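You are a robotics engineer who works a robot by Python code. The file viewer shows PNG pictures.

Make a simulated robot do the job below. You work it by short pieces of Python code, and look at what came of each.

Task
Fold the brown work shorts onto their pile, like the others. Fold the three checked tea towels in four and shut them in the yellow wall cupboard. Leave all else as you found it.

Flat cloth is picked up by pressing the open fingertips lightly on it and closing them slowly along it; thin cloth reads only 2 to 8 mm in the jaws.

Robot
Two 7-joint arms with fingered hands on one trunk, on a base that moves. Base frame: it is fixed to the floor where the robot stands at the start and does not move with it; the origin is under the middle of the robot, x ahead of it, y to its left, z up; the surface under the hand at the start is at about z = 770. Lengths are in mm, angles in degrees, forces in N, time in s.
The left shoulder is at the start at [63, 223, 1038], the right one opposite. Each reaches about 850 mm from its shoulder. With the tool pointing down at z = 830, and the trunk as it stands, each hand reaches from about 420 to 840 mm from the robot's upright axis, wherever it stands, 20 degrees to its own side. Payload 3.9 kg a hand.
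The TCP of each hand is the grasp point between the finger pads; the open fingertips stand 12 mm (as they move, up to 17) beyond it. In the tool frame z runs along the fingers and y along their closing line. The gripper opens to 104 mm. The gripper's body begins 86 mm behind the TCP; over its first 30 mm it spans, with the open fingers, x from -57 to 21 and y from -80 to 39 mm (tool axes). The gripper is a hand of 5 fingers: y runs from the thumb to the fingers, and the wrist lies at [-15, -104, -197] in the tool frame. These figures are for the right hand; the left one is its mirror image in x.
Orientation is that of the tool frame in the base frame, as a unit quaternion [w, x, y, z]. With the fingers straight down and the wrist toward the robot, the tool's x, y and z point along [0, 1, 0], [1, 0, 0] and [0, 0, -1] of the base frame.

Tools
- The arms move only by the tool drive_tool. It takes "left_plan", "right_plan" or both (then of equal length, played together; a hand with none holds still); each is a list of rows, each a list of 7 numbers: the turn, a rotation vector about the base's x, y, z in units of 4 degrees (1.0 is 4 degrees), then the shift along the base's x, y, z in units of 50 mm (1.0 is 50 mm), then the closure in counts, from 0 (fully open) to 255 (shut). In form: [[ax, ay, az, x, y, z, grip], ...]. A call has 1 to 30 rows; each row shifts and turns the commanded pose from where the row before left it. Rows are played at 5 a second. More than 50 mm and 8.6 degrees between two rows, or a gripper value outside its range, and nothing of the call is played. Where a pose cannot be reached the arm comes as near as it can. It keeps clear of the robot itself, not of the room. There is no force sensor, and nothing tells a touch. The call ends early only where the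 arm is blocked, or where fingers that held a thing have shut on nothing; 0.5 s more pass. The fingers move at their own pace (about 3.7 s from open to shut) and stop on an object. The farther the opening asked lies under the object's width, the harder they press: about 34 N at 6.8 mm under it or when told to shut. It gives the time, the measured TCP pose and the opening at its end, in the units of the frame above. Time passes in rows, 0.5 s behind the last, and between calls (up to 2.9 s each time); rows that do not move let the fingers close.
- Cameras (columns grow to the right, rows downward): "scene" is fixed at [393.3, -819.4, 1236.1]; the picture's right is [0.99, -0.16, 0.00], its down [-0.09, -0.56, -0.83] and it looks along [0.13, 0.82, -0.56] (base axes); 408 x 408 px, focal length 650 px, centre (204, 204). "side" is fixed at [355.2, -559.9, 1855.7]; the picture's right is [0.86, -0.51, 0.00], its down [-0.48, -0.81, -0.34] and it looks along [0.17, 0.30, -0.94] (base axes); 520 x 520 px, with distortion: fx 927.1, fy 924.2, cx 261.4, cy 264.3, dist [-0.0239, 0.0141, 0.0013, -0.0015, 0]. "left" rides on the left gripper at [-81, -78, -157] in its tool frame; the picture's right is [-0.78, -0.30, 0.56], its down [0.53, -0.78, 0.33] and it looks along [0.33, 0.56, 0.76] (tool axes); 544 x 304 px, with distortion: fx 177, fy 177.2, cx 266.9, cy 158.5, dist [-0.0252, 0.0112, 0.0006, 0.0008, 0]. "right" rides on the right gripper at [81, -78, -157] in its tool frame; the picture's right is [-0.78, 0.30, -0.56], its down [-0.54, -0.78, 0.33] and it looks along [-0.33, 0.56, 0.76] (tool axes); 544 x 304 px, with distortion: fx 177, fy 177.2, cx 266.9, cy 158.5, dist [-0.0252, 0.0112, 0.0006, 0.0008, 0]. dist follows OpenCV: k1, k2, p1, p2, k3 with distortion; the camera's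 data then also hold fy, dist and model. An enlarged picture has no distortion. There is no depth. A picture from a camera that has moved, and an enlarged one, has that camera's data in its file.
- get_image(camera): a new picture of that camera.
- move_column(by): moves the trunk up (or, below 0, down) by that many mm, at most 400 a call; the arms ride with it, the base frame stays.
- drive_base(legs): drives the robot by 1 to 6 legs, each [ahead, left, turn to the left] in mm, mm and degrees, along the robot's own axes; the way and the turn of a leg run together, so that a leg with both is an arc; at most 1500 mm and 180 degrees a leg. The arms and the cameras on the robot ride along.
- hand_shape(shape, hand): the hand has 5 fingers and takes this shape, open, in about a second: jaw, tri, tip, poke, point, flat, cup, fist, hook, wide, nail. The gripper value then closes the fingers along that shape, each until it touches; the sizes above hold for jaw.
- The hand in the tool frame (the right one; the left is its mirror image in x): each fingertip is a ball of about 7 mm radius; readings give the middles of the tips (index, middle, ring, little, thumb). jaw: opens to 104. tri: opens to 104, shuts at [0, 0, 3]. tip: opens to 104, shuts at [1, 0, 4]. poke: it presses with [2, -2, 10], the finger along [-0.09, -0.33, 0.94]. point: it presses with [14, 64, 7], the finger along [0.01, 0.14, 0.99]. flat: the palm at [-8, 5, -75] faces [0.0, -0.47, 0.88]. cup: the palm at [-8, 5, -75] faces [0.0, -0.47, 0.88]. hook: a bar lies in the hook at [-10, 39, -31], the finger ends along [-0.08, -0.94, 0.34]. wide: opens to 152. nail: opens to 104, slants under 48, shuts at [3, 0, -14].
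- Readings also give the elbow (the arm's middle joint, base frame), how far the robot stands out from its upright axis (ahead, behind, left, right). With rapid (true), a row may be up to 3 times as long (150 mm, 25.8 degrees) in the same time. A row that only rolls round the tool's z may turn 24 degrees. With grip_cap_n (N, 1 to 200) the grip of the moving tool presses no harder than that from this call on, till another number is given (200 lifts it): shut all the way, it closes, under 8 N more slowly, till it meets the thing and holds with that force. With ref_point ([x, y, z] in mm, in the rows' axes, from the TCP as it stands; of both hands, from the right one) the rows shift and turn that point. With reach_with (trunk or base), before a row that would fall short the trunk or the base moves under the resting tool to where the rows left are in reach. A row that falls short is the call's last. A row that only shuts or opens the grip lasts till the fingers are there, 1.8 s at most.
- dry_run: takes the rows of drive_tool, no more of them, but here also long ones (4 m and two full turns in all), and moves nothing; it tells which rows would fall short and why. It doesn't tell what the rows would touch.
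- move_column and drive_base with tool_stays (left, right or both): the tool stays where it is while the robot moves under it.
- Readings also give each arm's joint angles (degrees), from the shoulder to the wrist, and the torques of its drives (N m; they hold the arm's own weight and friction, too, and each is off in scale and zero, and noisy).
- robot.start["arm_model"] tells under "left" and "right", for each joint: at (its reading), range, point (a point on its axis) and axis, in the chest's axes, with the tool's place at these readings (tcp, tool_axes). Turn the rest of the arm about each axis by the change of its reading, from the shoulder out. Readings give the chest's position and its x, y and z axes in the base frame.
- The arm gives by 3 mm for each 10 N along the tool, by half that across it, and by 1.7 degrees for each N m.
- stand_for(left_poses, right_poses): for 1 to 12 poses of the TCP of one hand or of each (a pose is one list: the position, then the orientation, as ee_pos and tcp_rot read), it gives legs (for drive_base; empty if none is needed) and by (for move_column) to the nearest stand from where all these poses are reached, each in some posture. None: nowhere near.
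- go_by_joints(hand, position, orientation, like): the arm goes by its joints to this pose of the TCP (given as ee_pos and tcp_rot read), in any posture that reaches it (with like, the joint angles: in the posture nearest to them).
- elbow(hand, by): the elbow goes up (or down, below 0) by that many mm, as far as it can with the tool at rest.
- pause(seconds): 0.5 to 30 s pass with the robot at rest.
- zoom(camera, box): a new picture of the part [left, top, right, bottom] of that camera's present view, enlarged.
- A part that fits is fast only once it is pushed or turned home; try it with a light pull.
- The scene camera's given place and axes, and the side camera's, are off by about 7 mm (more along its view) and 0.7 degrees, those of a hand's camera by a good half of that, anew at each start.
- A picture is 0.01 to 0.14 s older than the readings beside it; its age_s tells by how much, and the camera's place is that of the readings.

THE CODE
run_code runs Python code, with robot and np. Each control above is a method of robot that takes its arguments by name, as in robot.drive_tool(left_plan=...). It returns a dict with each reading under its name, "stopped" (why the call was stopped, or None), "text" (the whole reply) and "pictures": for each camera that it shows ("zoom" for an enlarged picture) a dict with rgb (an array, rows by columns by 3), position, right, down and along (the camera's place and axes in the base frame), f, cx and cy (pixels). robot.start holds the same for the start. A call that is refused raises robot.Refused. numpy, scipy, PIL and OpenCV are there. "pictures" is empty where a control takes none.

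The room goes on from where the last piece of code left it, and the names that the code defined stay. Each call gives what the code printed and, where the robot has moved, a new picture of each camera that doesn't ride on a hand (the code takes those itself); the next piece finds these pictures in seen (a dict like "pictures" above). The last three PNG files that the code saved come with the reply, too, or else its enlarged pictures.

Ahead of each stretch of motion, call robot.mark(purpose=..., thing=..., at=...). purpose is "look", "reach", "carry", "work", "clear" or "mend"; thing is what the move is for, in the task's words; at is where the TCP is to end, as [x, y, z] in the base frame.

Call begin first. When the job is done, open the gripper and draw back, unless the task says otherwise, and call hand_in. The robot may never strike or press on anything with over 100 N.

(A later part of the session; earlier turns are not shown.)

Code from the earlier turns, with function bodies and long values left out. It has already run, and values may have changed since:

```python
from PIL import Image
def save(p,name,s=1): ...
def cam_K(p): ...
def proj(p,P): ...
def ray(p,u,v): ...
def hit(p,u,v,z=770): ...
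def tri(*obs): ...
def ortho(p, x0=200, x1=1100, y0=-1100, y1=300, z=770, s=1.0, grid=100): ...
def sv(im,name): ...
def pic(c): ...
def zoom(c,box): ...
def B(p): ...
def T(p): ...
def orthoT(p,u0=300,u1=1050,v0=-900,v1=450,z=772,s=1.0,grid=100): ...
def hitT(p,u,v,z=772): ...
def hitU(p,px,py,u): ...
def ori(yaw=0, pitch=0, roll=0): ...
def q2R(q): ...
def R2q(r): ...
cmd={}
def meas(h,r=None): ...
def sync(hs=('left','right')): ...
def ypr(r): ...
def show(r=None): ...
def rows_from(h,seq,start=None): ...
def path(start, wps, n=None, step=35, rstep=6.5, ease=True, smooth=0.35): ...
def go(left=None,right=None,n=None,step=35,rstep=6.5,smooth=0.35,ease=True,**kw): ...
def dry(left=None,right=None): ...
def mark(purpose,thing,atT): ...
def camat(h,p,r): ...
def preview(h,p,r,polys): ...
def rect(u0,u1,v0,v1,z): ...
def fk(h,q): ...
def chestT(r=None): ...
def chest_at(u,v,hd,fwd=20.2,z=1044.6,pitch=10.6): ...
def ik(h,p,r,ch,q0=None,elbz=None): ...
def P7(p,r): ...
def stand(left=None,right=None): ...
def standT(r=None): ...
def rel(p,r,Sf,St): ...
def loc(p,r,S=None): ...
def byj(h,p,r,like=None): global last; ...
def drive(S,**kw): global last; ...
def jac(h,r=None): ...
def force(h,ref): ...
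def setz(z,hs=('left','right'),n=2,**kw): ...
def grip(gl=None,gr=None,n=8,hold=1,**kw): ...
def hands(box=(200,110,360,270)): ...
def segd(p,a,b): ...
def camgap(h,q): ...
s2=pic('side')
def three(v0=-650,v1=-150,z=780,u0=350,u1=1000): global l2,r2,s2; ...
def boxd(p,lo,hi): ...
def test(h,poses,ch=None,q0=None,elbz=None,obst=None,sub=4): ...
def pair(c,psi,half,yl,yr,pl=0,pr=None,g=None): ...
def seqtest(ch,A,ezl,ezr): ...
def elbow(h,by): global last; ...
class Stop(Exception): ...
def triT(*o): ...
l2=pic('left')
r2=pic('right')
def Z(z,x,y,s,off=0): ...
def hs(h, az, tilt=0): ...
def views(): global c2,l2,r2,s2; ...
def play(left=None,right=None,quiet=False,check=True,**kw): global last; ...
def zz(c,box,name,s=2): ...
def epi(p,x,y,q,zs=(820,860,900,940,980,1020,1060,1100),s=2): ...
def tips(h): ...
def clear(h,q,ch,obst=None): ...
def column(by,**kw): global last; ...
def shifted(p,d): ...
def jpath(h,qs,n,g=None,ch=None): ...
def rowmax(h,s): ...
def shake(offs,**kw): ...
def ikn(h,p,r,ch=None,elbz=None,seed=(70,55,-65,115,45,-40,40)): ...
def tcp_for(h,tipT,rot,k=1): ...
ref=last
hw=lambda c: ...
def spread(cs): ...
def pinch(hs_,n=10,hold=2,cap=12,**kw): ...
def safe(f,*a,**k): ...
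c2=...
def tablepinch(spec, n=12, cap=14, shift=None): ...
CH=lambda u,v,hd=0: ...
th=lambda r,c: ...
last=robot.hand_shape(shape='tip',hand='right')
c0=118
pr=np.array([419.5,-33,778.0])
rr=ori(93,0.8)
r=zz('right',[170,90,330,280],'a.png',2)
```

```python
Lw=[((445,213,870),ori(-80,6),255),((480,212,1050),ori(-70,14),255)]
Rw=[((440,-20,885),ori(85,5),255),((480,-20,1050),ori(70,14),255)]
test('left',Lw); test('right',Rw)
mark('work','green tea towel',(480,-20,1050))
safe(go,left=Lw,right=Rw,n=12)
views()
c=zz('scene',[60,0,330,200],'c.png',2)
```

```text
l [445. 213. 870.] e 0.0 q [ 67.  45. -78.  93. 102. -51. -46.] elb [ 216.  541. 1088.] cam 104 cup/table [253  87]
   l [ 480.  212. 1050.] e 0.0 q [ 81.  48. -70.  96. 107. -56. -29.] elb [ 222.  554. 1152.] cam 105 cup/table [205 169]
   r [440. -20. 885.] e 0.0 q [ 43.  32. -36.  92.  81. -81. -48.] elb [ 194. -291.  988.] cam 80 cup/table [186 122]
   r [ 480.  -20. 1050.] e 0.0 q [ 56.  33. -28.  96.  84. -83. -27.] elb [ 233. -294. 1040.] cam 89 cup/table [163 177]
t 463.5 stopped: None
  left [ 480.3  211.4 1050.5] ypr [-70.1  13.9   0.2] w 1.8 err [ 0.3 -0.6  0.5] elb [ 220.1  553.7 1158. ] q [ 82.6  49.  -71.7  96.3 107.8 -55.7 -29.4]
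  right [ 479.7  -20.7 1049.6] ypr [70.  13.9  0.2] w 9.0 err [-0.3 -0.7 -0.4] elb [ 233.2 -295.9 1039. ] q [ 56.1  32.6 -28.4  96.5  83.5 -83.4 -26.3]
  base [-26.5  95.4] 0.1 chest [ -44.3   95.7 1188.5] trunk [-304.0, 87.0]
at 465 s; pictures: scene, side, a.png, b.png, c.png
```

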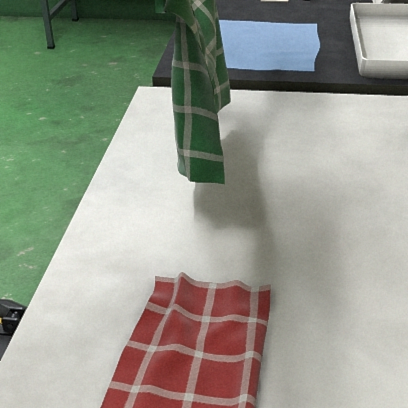

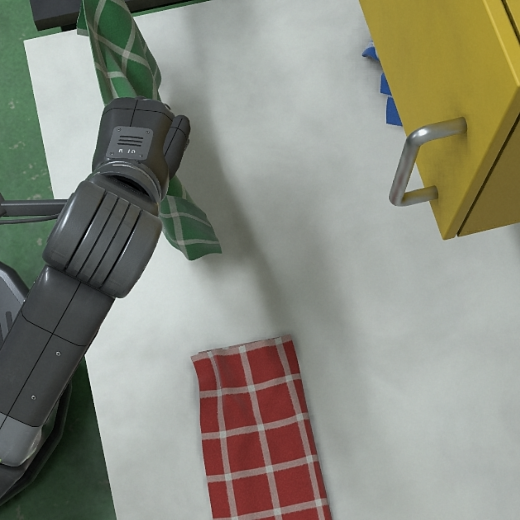

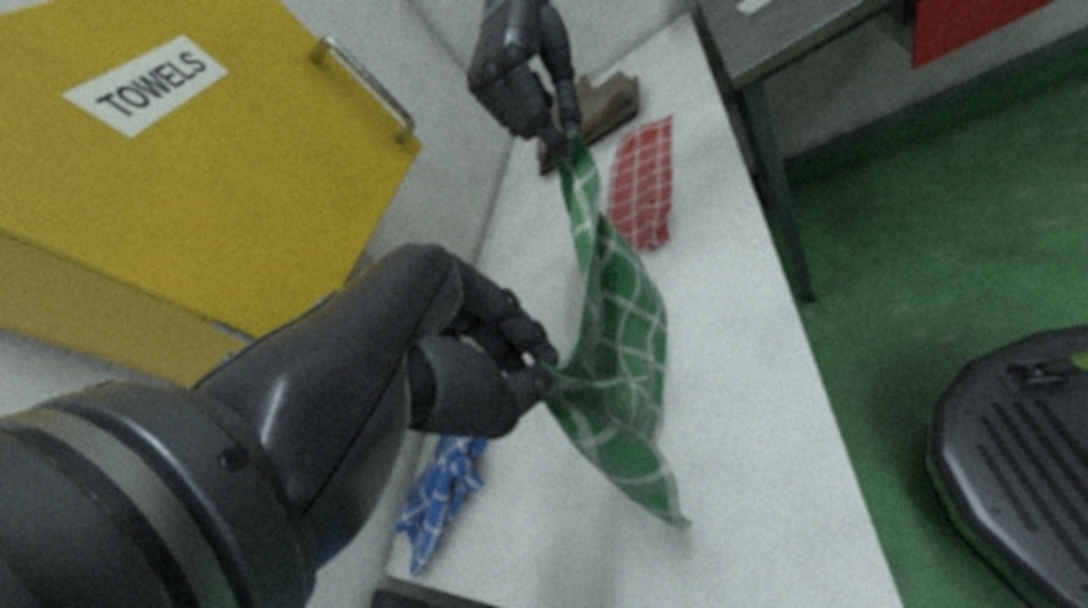

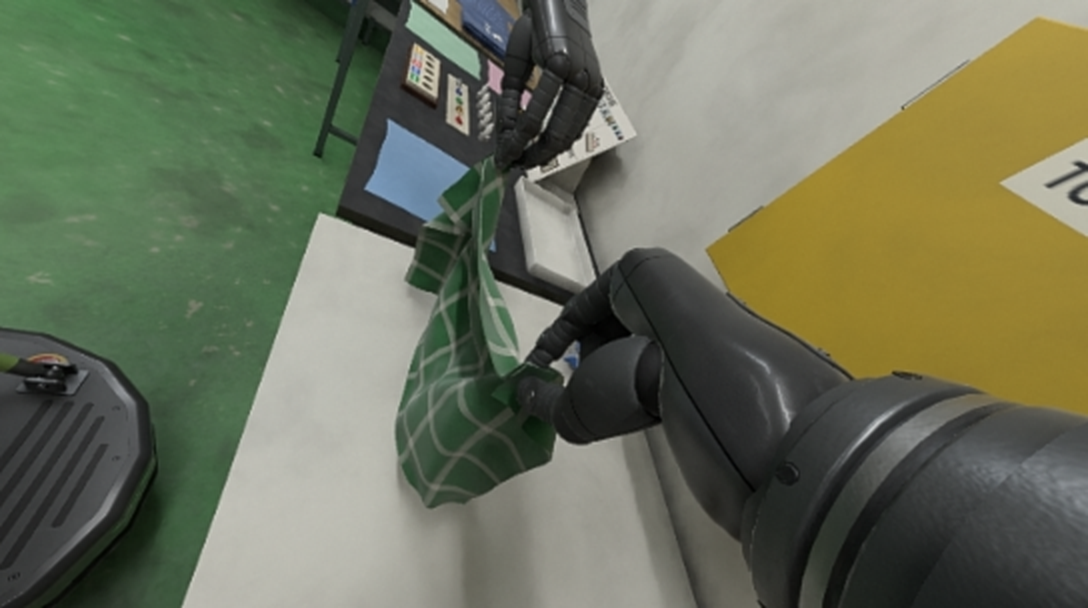

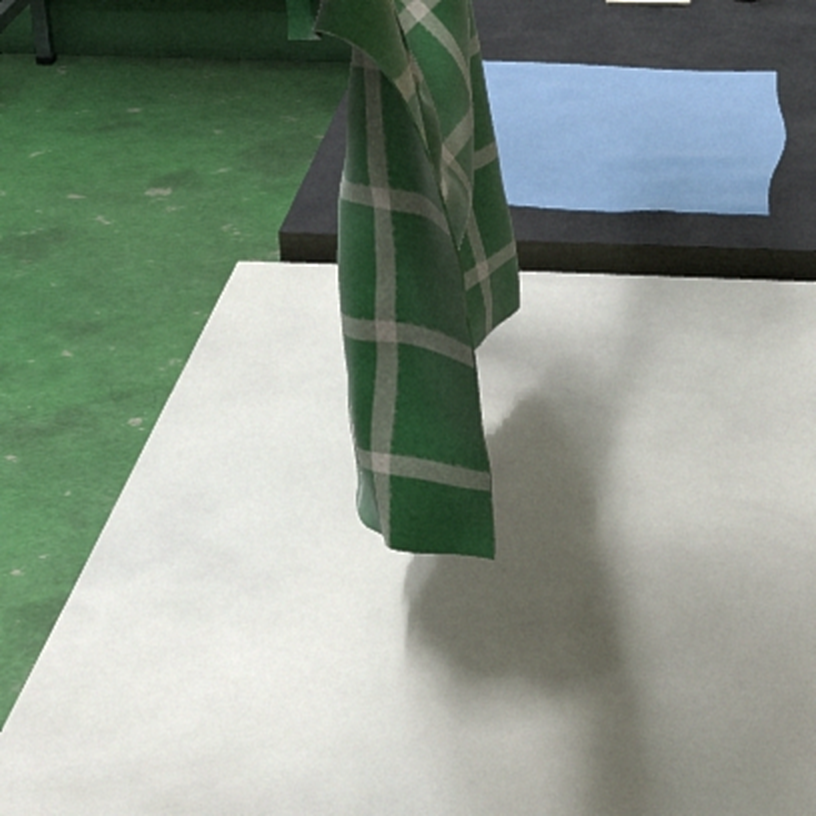

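```python
a=zz('right',[195,45,295,150],'a.png',2); b=zz('left',[235,150,355,275],'b.png',2); c=zz('right',[190,110,300,260],'c.png',2)
```

```text
at 468 s; pictures: a.png, b.png, c.png
```

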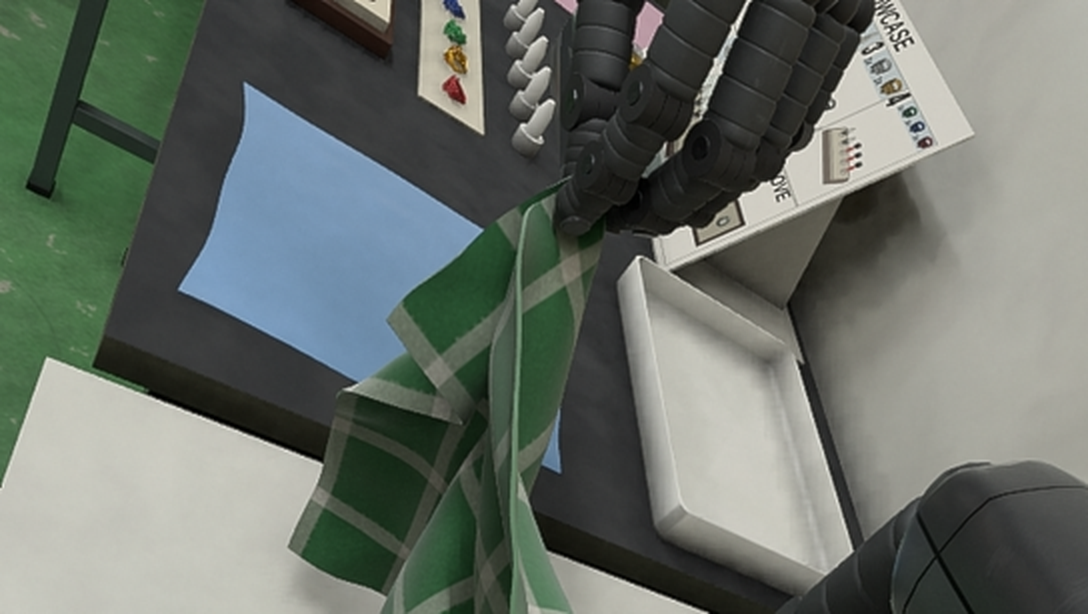

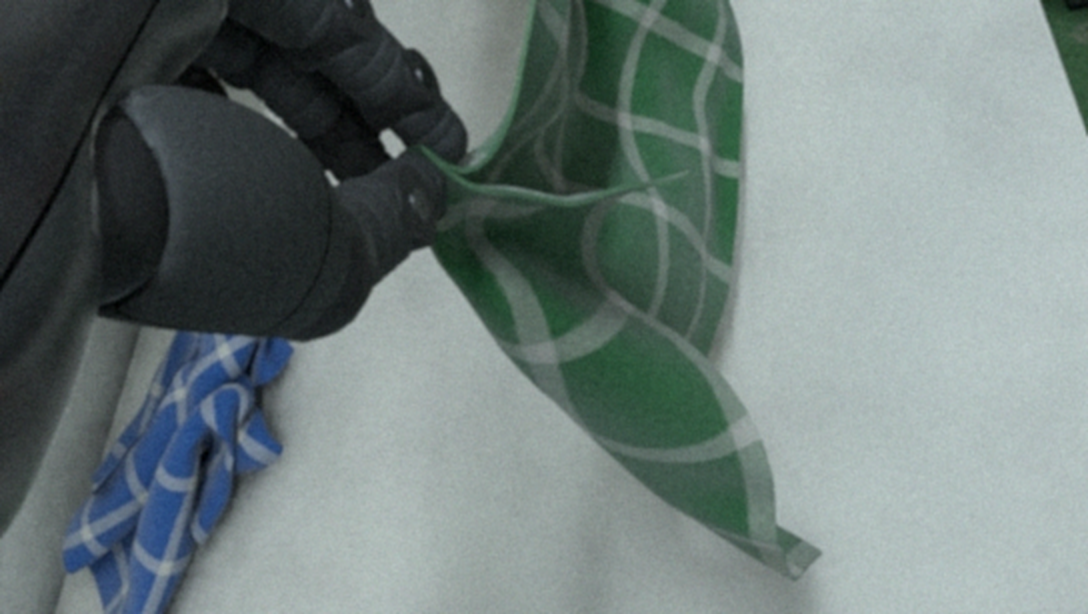

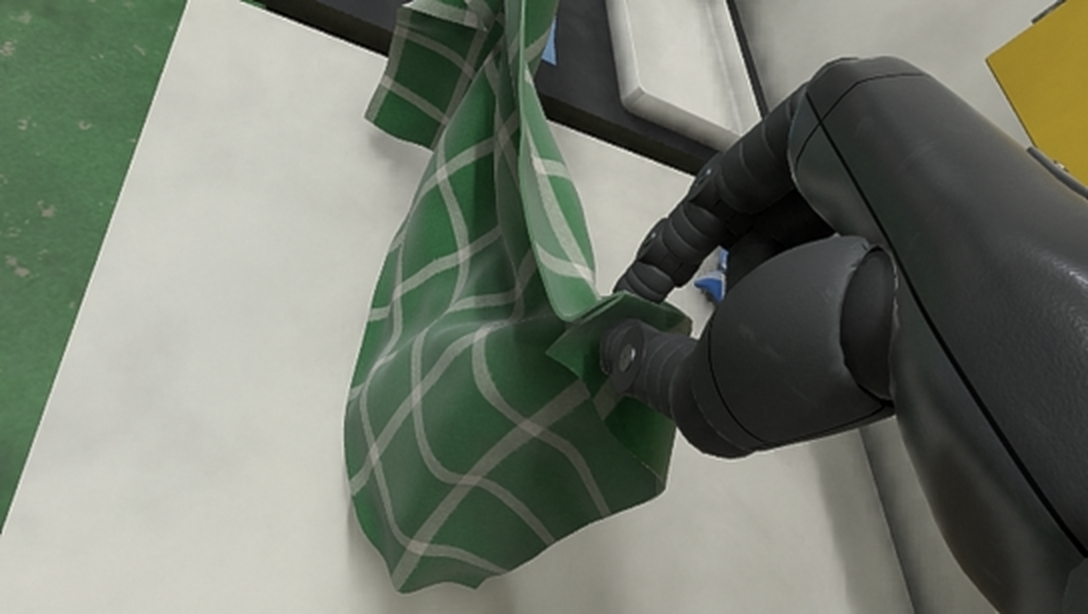

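```python
cv=95; hf=131
def P(u,z,yl=-70,yr=70,p=14,c=None,h=None):
    c=cv if c is None else c; h=hf if h is None else h
    return ((u,c+h,z),ori(yl,p),255),((u,c-h,z),ori(yr,p),255)
W=[P(400,1045),P(315,1020),P(310,965),P(420,930),P(548,892,-75,75,10),P(510,880,-78,78,8),P(455,845,-82,82,5),P(415,800,-86,86,3)]
test('left',[w[0] for w in W]); test('right',[w[1] for w in W])
a=zz('left',[185,205,265,295],'a.png',2)
```

```text
l [ 400.  226. 1045.] e 0.0 q [ 81.  61. -72. 115. 105. -51. -21.] elb [ 169.  598. 1159.] cam 107 cup/table [226 277]
   l [ 315.  226. 1020.] e 0.0 q [ 77.  71. -74. 133.  98. -45. -13.] elb [ 115.  625. 1161.] cam 107 cup/table [306 259]
   l [310. 226. 965.] e 0.0 q [ 70.  71. -79. 133.  90. -38. -15.] elb [ 109.  626. 1146.] cam 107 cup/table [369 210]
   l [420. 226. 930.] e 0.0 q [ 69.  58. -78. 108. 101. -41. -33.] elb [ 172.  588. 1116.] cam 107 cup/table [274 168]
   l [548. 226. 892.] e 0.0 q [ 71.  35. -74.  67. 112. -56. -59.] elb [ 256.  495. 1093.] cam 99 cup/table [166 140]
   l [510. 226. 880.] e 0.0 q [ 70.  40. -76.  76. 110. -55. -56.] elb [ 241.  515. 1091.] cam 99 cup/table [174 133]
   l [455. 226. 845.] e 0.0 q [ 66.  44. -80.  87. 105. -52. -53.] elb [ 220.  535. 1083.] cam 101 cup/table [213 109]
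   l [415. 226. 800.] e 0.0 q [ 62.  45. -83.  91. 102. -49. -55.] elb [ 207.  541. 1068.] cam 103 cup/table [270  72]
   r [ 400.  -36. 1045.] e 0.0 q [ 46.  41. -23. 115.  87. -82. -19.] elb [ 184. -336. 1022.] cam 101 cup/table [181 170]
   r [ 315.  -36. 1020.] e 0.0 q [ 31.  49. -16. 133.  87. -77. -13.] elb [ 121. -369. 1008.] cam 105 cup/table [255 143]
   r [310. -36. 965.] e 0.0 q [ 21.  49. -16. 133.  81. -71. -19.] elb [  84. -370.  989.] cam 106 cup/table [319 125]
   r [420. -36. 930.] e 0.0 q [ 33.  39. -25. 108.  80. -73. -33.] elb [ 145. -325.  975.] cam 100 cup/table [227 125]
   r [548. -36. 892.] e 0.0 q [ 52.  24. -32.  67.  80. -78. -57.] elb [ 240. -249. 1008.] cam 82 cup/table [106 152]
   r [510. -36. 880.] e 0.0 q [ 47.  27. -33.  76.  80. -79. -54.] elb [ 219. -266.  994.] cam 82 cup/table [113 150]
   r [455. -36. 845.] e 0.0 q [ 40.  31. -34.  87.  79. -78. -53.] elb [ 184. -286.  973.] cam 83 cup/table [148 116]
   r [415. -36. 800.] e 0.0 q [ 33.  33. -36.  91.  77. -76. -57.] elb [ 157. -294.  958.] cam 83 cup/table [197  72]
at 471 s; pictures: a.png
```

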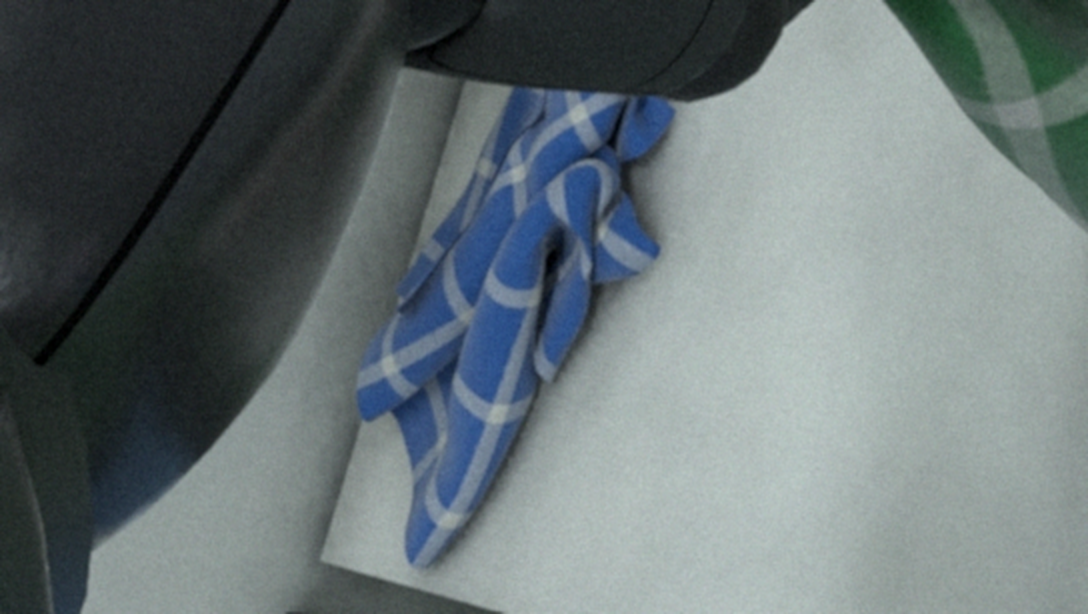

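```python
print(W)
show()
```

```text
[(((400, 226, 1045), Rotation.from_matrix(array([[ 0.9,  0.3,  0.1],
                            [ 0.3, -0.9, -0.2],
                            [ 0. ,  0.2, -1. ]])), 255), ((400, -36, 1045), Rotation.from_matrix(array([[-0.9,  0.3,  0.1],
                            [ 0.3,  0.9,  0.2],
                            [ 0. ,  0.2, -1. ]])), 255)), (((315, 226, 1020), Rotation.from_matrix(array([[ 0.9,  0.3,  0.1],
                            [ 0.3, -0.9, -0.2],
                            [ 0. ,  0.2, -1. ]])), 255), ((315, -36, 1020), Rotation.from_matrix(array([[-0.9,  0.3,  0.1],
                            [ 0.3,  0.9,  0.2],
                            [ 0. ,  0.2, -1. ]])), 255)), (((310, 226, 965), Rotation.from_matrix(array([[ 0.9,  0.3,  0.1],
                            [ 0.3, -0.9, -0.2],
                            [ 0. ,  0.2, -1. ]])), 255), ((310, -36, 965), Rotation.from_matrix(array([[-0.9,  0.3,  0.1],
                            [ 0.3,  0.9,  0.2],
                            [ 0. ,  0.2, -1. ]])), 255)), (((420, 226, 930), Rotation.from_matrix(array([[ 0.9,  0.3,  0.1],
                            [ 0.3, -0.9, -0.2],
                            [ 0. ,  0.2, -1. ]])), 255), ((420, -36, 930), Rotation.from_matrix(array([[-0.9,  0.3,  0.1],
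                            [ 0.3,  0.9,  0.2],
                            [ 0. ,  0.2, -1. ]])), 255)), (((548, 226, 892), Rotation.from_matrix(array([[ 1. ,  0.3,  0. ],
                            [ 0.3, -1. , -0.2],
                            [ 0. ,  0.2, -1. ]])), 255), ((548, -36, 892), Rotation.from_matrix(array([[-1. ,  0.3,  0. ],
                            [ 0.3,  1. ,  0.2],
                            [-0. ,  0.2, -1. ]])), 255)), (((510, 226, 880), Rotation.from_matrix(array([[ 1. ,  0.2,  0. ],
                            [ 0.2, -1. , -0.1],
                            [ 0. ,  0.1, -1. ]])), 255), ((510, -36, 880), Rotation.from_matrix(array([[-1. ,  0.2,  0. ],
                            [ 0.2,  1. ,  0.1],
                            [-0. ,  0.1, -1. ]])), 255)), (((455, 226, 845), Rotation.from_matrix(array([[ 1. ,  0.1,  0. ],
                            [ 0.1, -1. , -0.1],
                            [-0. ,  0.1, -1. ]])), 255), ((455, -36, 845), Rotation.from_matrix(array([[-1. ,  0.1,  0. ],
                            [ 0.1,  1. ,  0.1],
                            [ 0. ,  0.1, -1. ]])), 255)), (((415, 226, 800), Rotation.from_matrix(array([[ 1. ,  0.1,  0. ],
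                            [ 0.1, -1. , -0.1],
                            [-0. ,  0.1, -1. ]])), 255), ((415, -36, 800), Rotation.from_matrix(array([[-1. ,  0.1,  0. ],
                            [ 0.1,  1. ,  0.1],
                            [ 0. ,  0.1, -1. ]])), 255))]
t 463.5 stopped: None
  left [ 480.3  211.4 1050.5] ypr [-70.1  13.9   0.2] w 1.8 err [ 0.3 -0.6  0.5] elb [ 220.1  553.7 1158. ] q [ 82.6  49.  -71.7  96.3 107.8 -55.7 -29.4]
  right [ 479.7  -20.7 1049.6] ypr [70.  13.9  0.2] w 9.0 err [-0.3 -0.7 -0.4] elb [ 233.2 -295.9 1039. ] q [ 56.1  32.6 -28.4  96.5  83.5 -83.4 -26.3]
  base [-26.5  95.4] 0.1 chest [ -44.3   95.7 1188.5] trunk [-304.0, 87.0]
at 471 s; pictures: none, as the robot has not moved
```

```python
for w in W: print(w[0][0],w[1][0],ypr(w[0][1]),ypr(w[1][1]))
views()
sv(np.hstack([np.array(Image.fromarray(s2['rgb']).resize((816,816),Image.LANCZOS)),np.array(Image.fromarray(c2['rgb']).resize((816,816),Image.LANCZOS))]),'c.png')
```

```text
(400, 226, 1045) (400, -36, 1045) [-70.  14.  -0.] [70. 14.  0.]
(315, 226, 1020) (315, -36, 1020) [-70.  14.  -0.] [70. 14.  0.]
(310, 226, 965) (310, -36, 965) [-70.  14.  -0.] [70. 14.  0.]
(420, 226, 930) (420, -36, 930) [-70.  14.  -0.] [70. 14.  0.]
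(548, 226, 892) (548, -36, 892) [-75.  10.  -0.] [75. 10.  0.]
(510, 226, 880) (510, -36, 880) [-78.   8.   0.] [78.  8. -0.]
(455, 226, 845) (455, -36, 845) [-82.   5.   0.] [82.  5.  0.]
(415, 226, 800) (415, -36, 800) [-86.   3.   0.] [86.  3. -0.]
at 475 s; pictures: a.png, b.png, c.png
```

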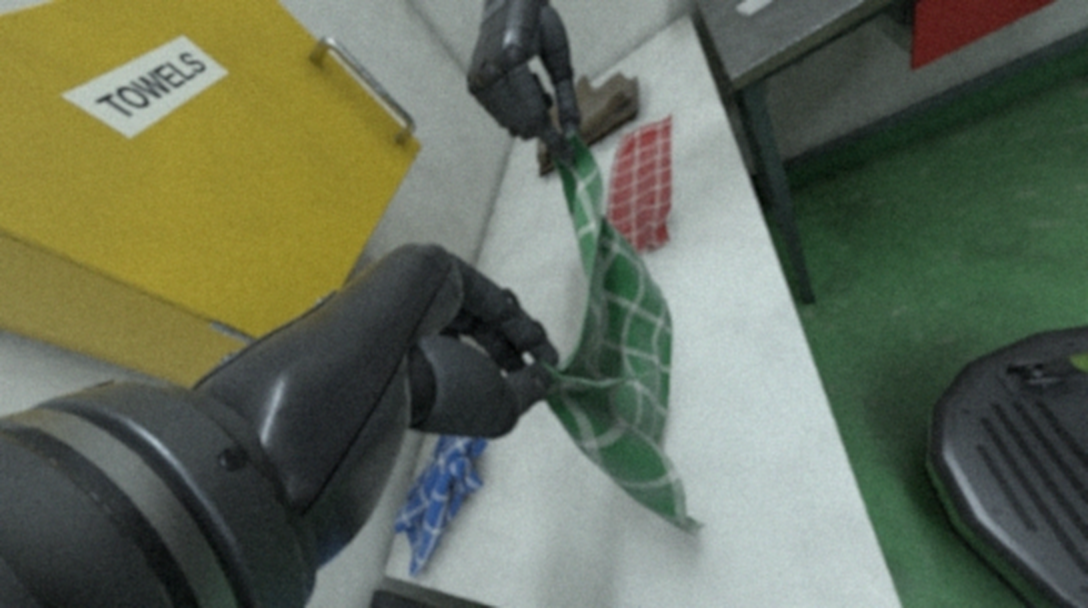

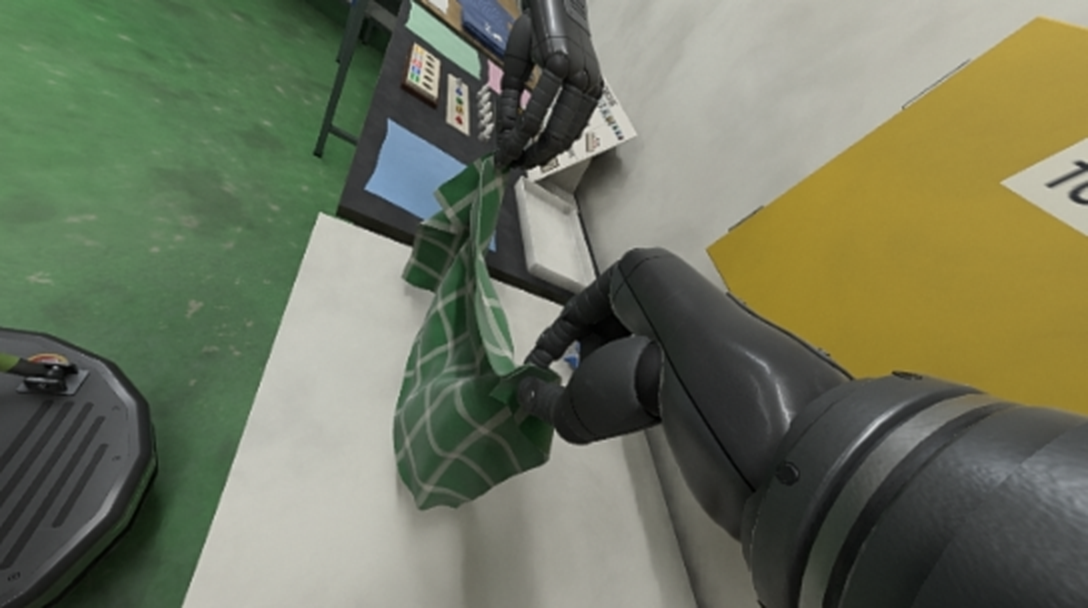

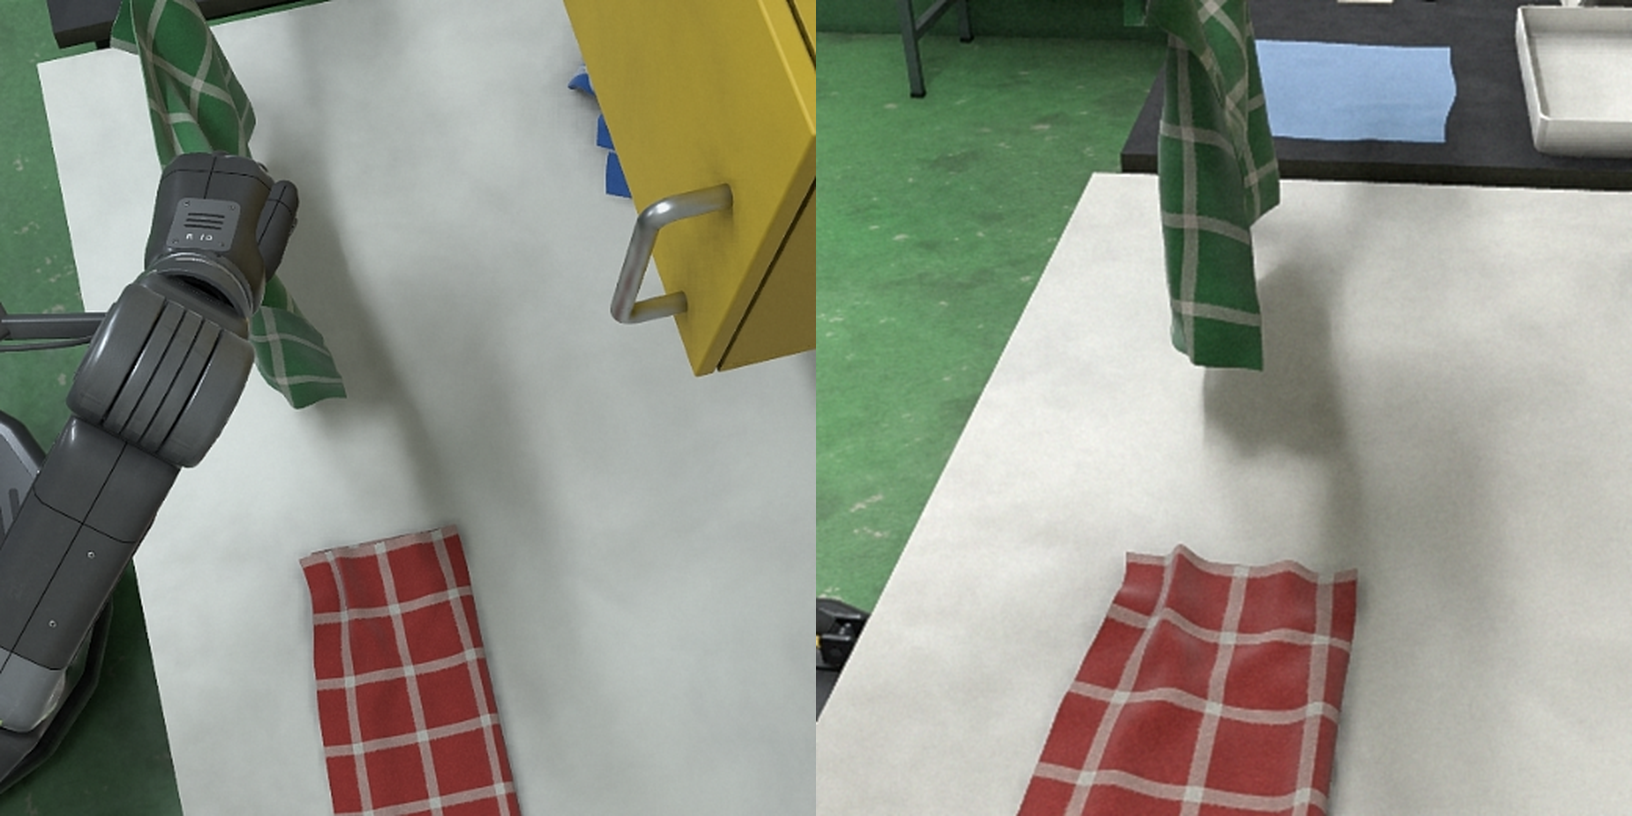

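```python
mark('work','green tea towel',(548,95,892))
safe(go,left=[w[0] for w in W[:3]],right=[w[1] for w in W[:3]],step=28)
views()
sv(np.hstack([np.array(Image.fromarray(s2['rgb']).resize((816,816),Image.LANCZOS)),np.array(Image.fromarray(c2['rgb']).resize((816,816),Image.LANCZOS))]),'c.png')
```

```text
t 477.1 stopped: None
  left [307.6 224.  966.3] ypr [-70.1  14.2  -0. ] w 1.8 err [-2.4 -2.   1.3] elb [ 105.2  623.6 1145. ] q [ 67.9  71.6 -76.6 133.   90.4 -38.  -15.5]
  right [307.1 -35.5 965.4] ypr [70.1 14.1  0.2] w 8.5 err [-2.9  0.5  0.4] elb [  83.2 -374.6  994. ] q [ 20.9  50.2 -17.7 133.1  81.4 -70.3 -18.8]
  base [-26.4  95.4] 0.1 chest [ -46.9   95.8 1190.4] trunk [-304.0, 87.0]
at 477 s; pictures: scene, side, a.png, b.png, c.png
```

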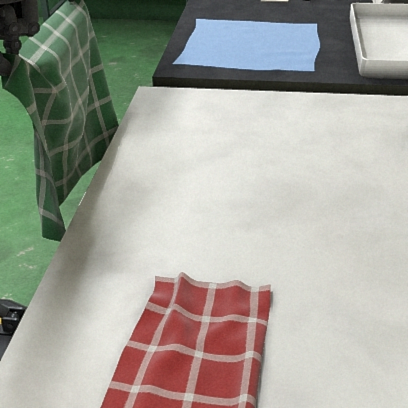

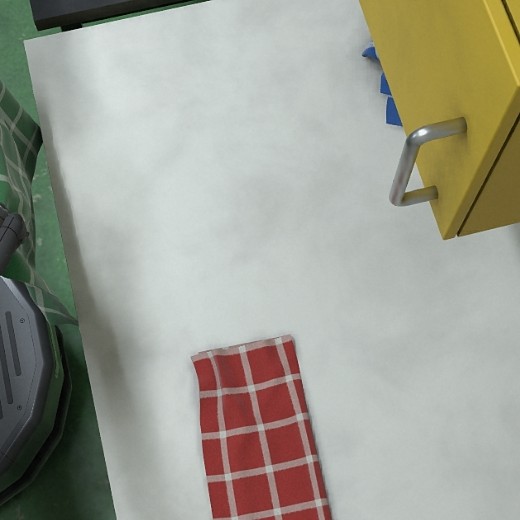

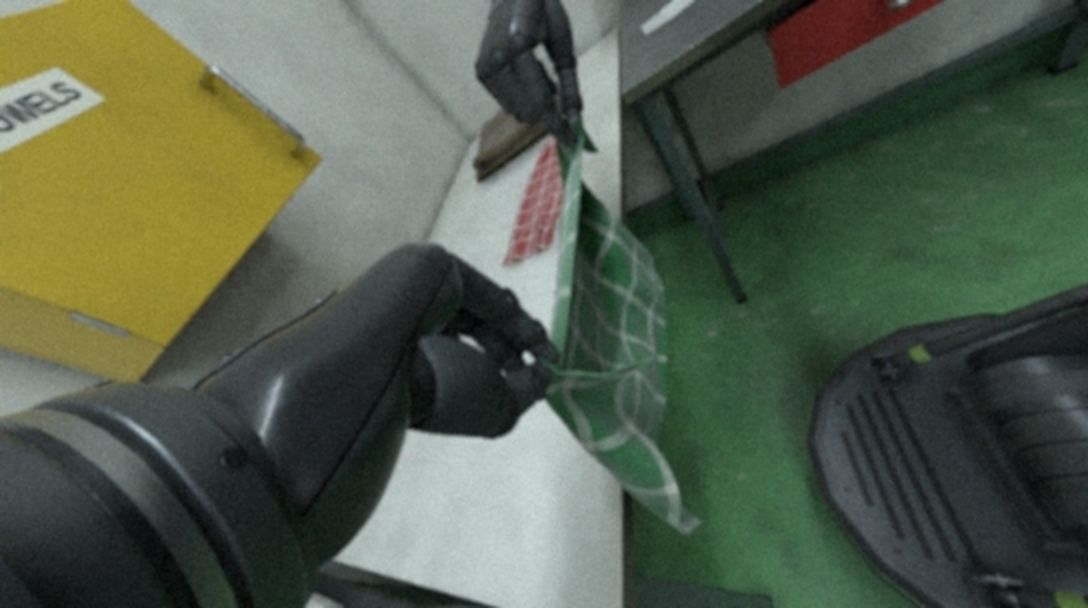

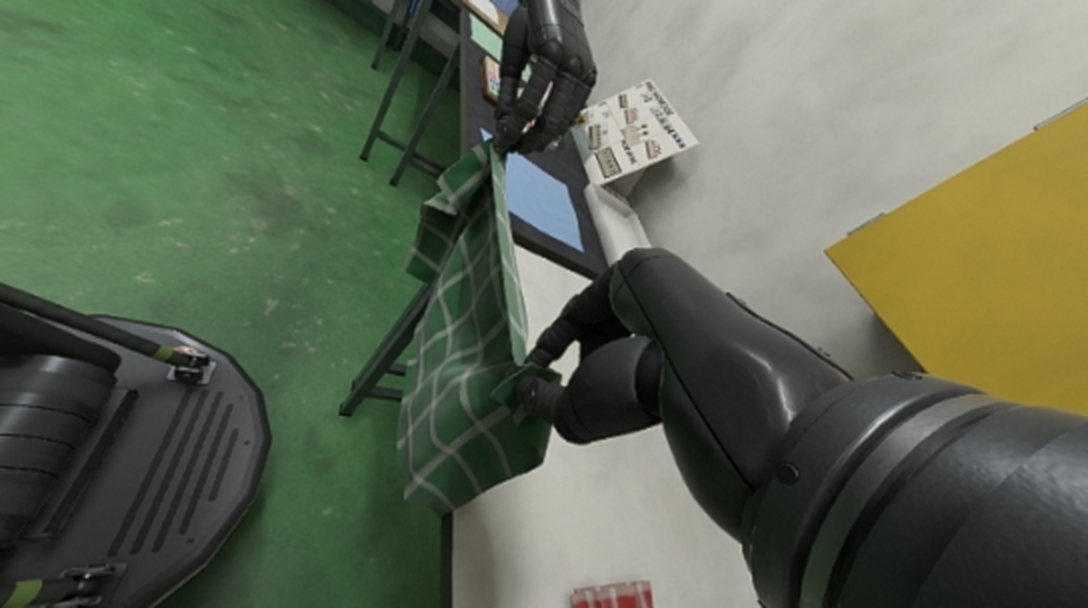

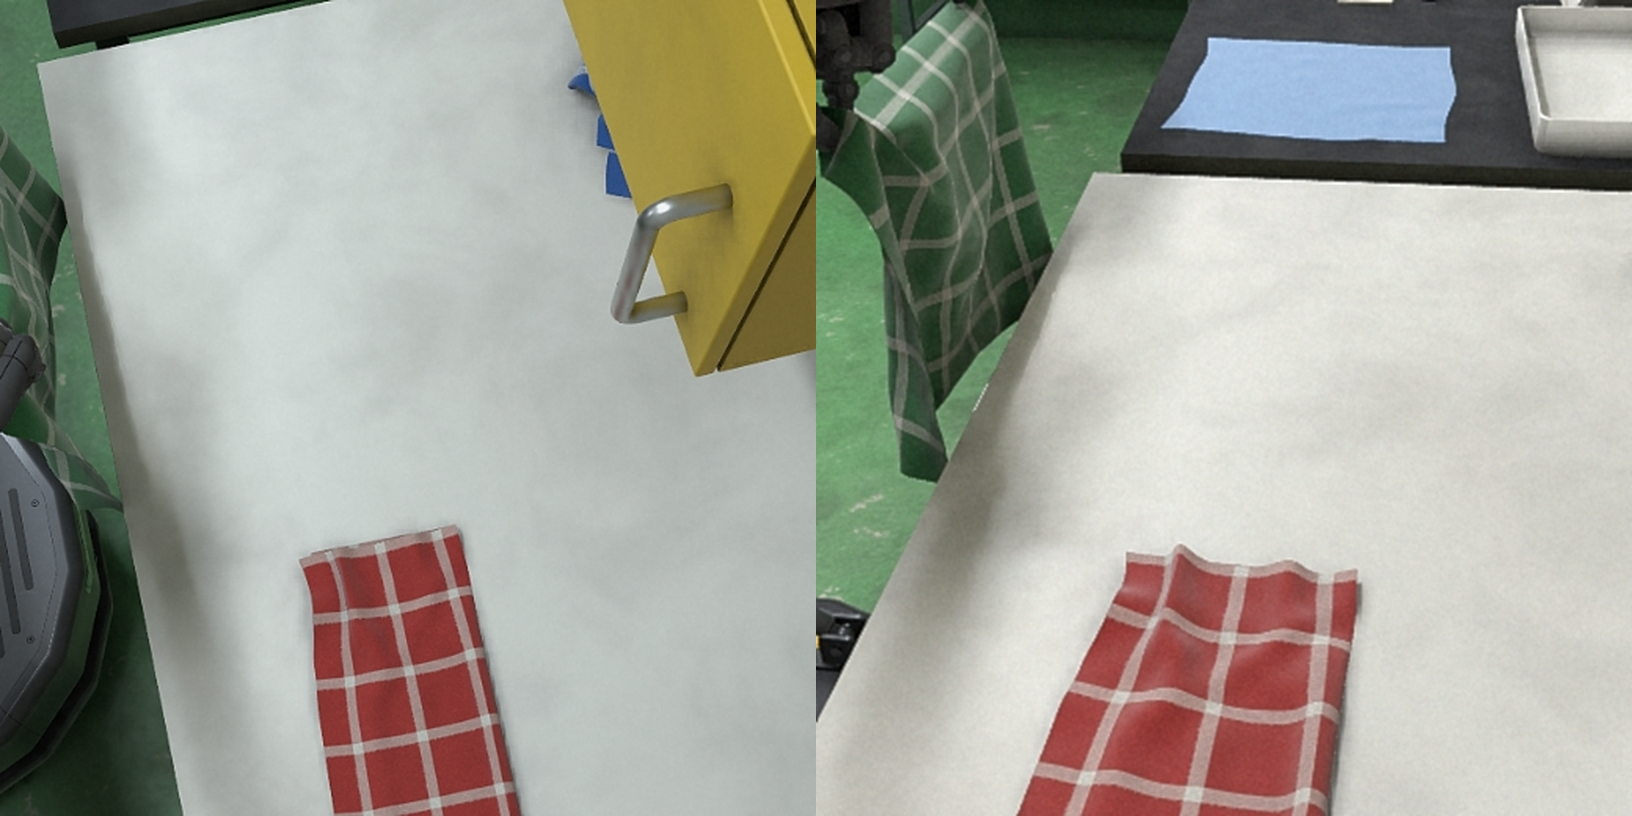

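```python
safe(go,left=[w[0] for w in W[3:5]],right=[w[1] for w in W[3:5]],step=22)
views()
sv(np.hstack([np.array(Image.fromarray(s2['rgb']).resize((816,816),Image.LANCZOS)),np.array(Image.fromarray(c2['rgb']).resize((816,816),Image.LANCZOS))]),'c.png')
```

```text
t 482.0 stopped: None
  left [546.9 223.3 892.5] ypr [-74.9  10.2  -0. ] w 1.8 err [-1.1 -2.7  0.5] elb [ 252.5  495.5 1092. ] q [ 70.2  35.7 -73.3  68.1 111.  -56.1 -57.9]
  right [546.9 -35.3 891.8] ypr [74.9 10.4  0.2] w 8.5 err [-1.1  0.7 -0.2] elb [ 238. -255. 1009.] q [ 52.2  24.9 -33.5  68.   81.1 -76.7 -56. ]
  base [-26.4  95.4] 0.1 chest [ -43.7   95.6 1189.1] trunk [-304.0, 87.0]
at 482 s; pictures: scene, side, a.png, b.png, c.png
```

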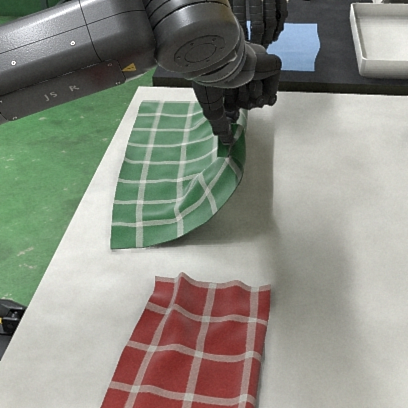

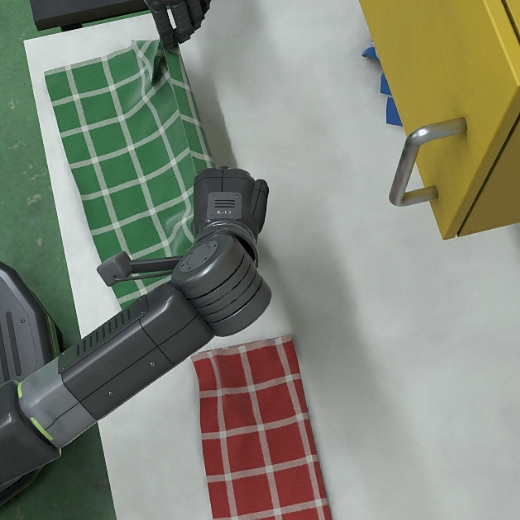

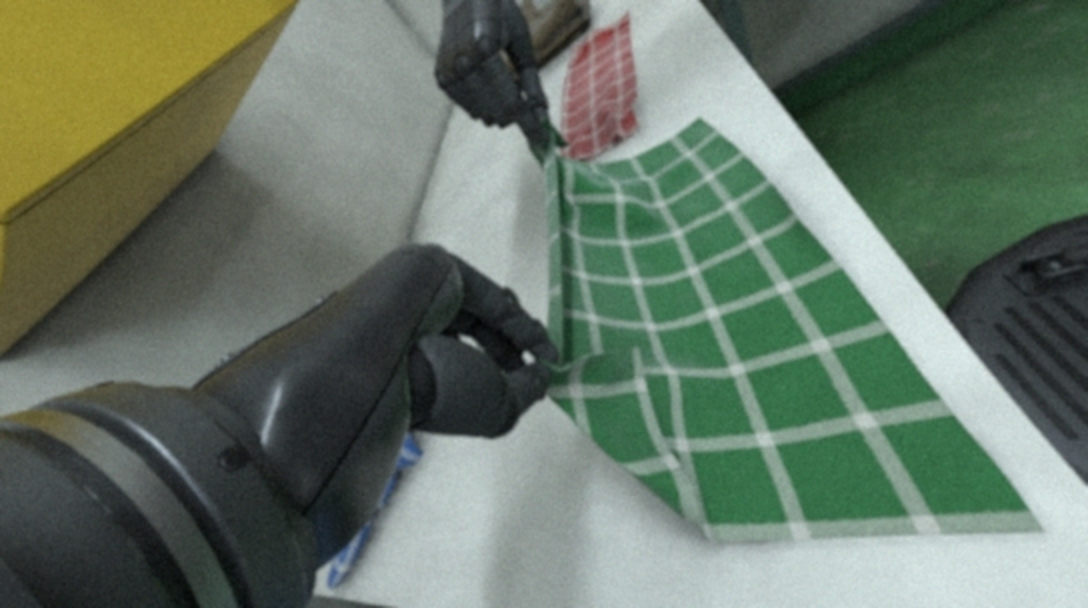

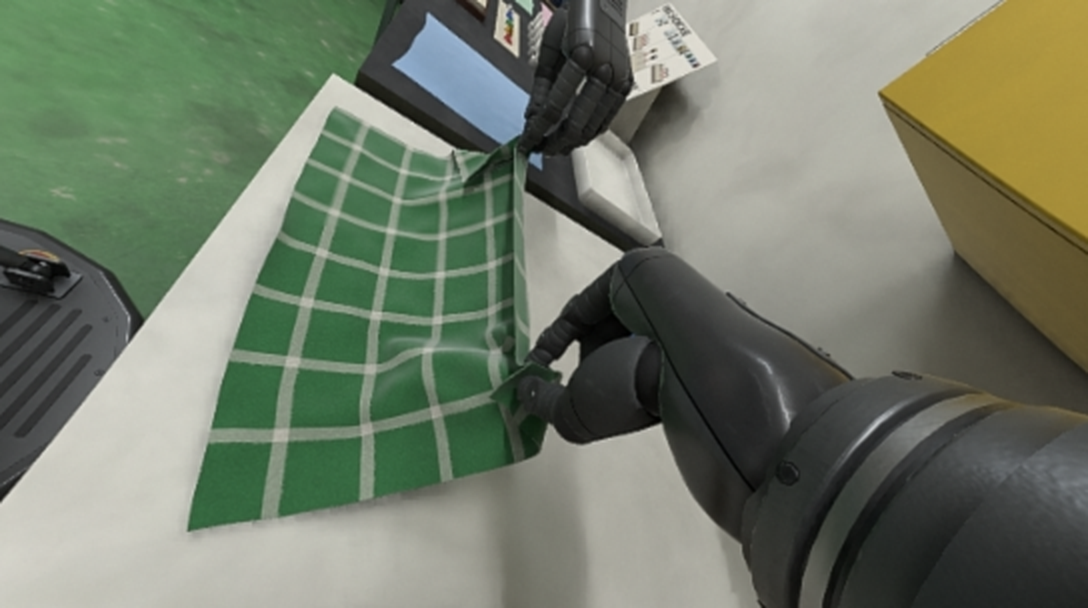

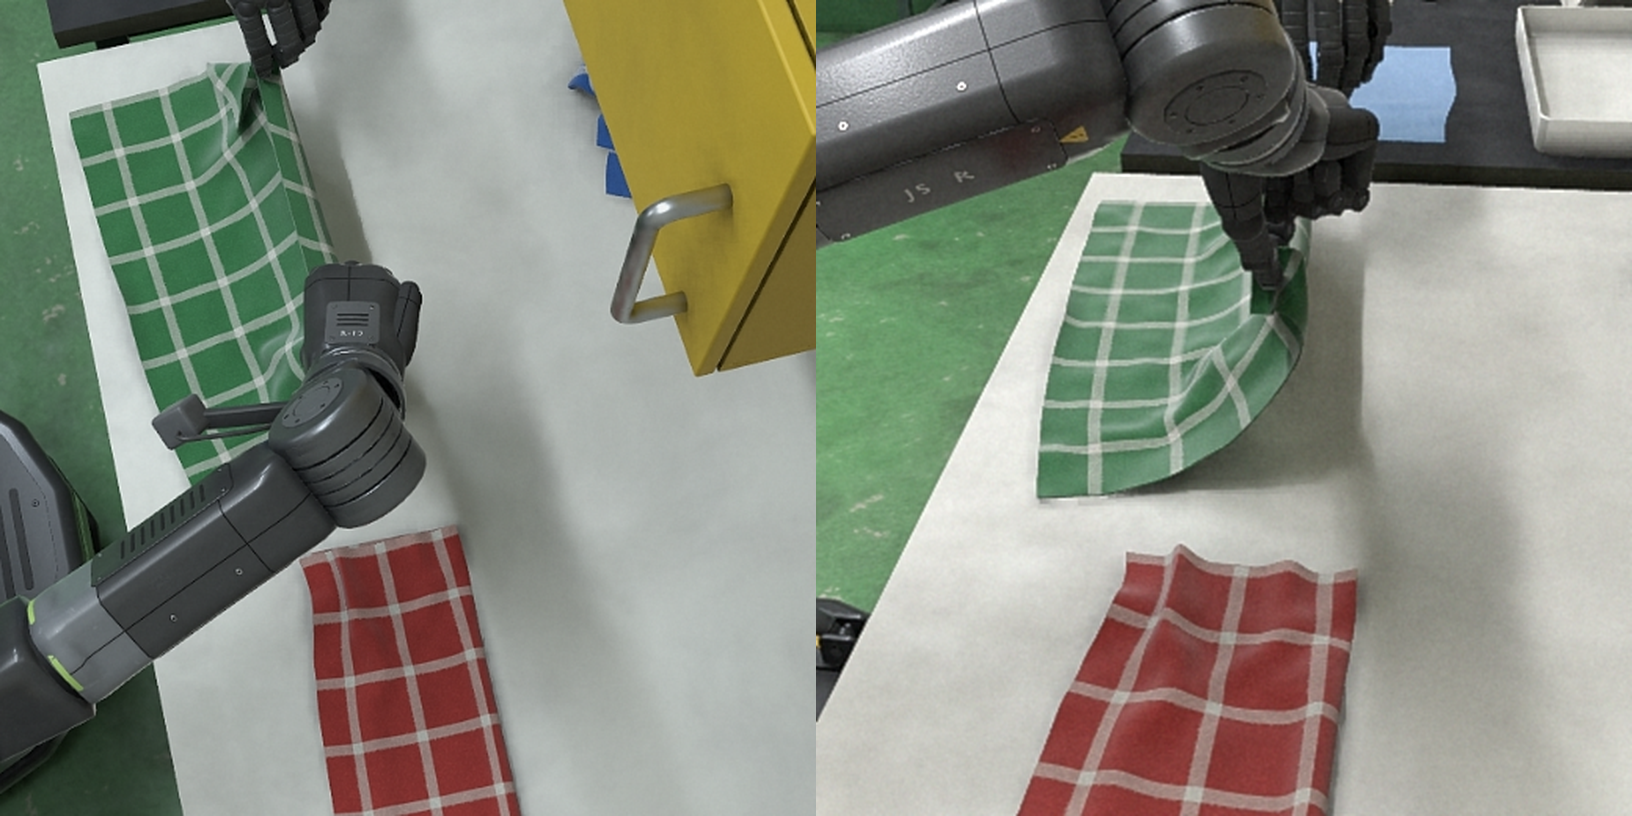

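```python
sv(np.hstack([orthoT(p,350,650,-180,350,773,1.6,50) for p in (s2,l2,r2)]),'c.png')
print('side', hitT(s2,70*520/816,118*520/816), 'scene',hitT(c2,(1038-816)/2,497/2),hitT(c2,(1098-816)/2,203/2))
print('left', hitT(l2,1043/2,530/2),hitT(l2,698/2,119/2))
print('right', hitT(r2,188/2,531/2),hitT(r2,333/2,107/2))
a,b=hands((200,110,360,270))
```

```text
side [380.9 282.2 772. ] scene [ 428.5 -104.4  772. ] [385.1 284.9 772. ]
left [376.2 287.1 772. ] [ 417.6 -105.7  772. ]
right [ 425.4 -100.6  772. ] [381.6 278.1 772. ]
at 482 s; pictures: h.png
```

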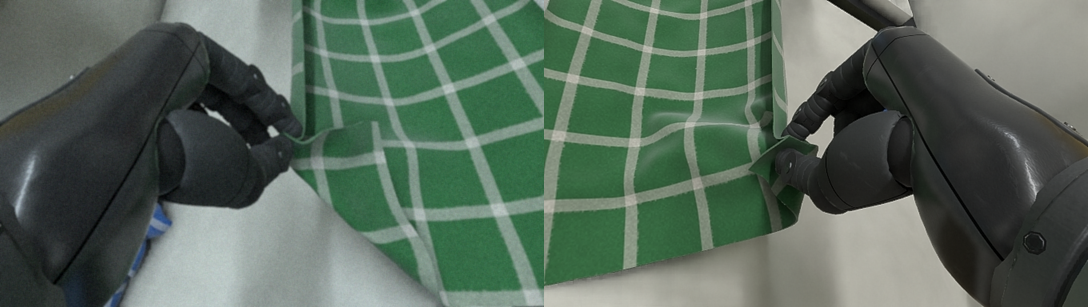

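View c.png

```text
The path c.png is not an absolute path, it should start with `/`. Maybe you meant /c.png?
```

```python
import os; print(os.getcwd())
sv(np.vstack([orthoT(p,350,650,-180,350,773,1.6,50) for p in (s2,l2,r2)]),'c.png')
a=zoom('right',[215,45,305,135]); b=zoom('left',[235,35,325,125])
a2=zoom('right',[225,155,305,235]); b2=zoom('left',[255,150,375,270])
sv(np.hstack([a['rgb'],b['rgb'],a2['rgb'],b2['rgb']]),'h.png'); print(a['rgb'].shape)
z=zz('side',[110,20,230,140],'a.png',1)
```

```text
/workdir/runs/start0
(307, 544, 3)
at 482 s; pictures: c.png, a.png
```

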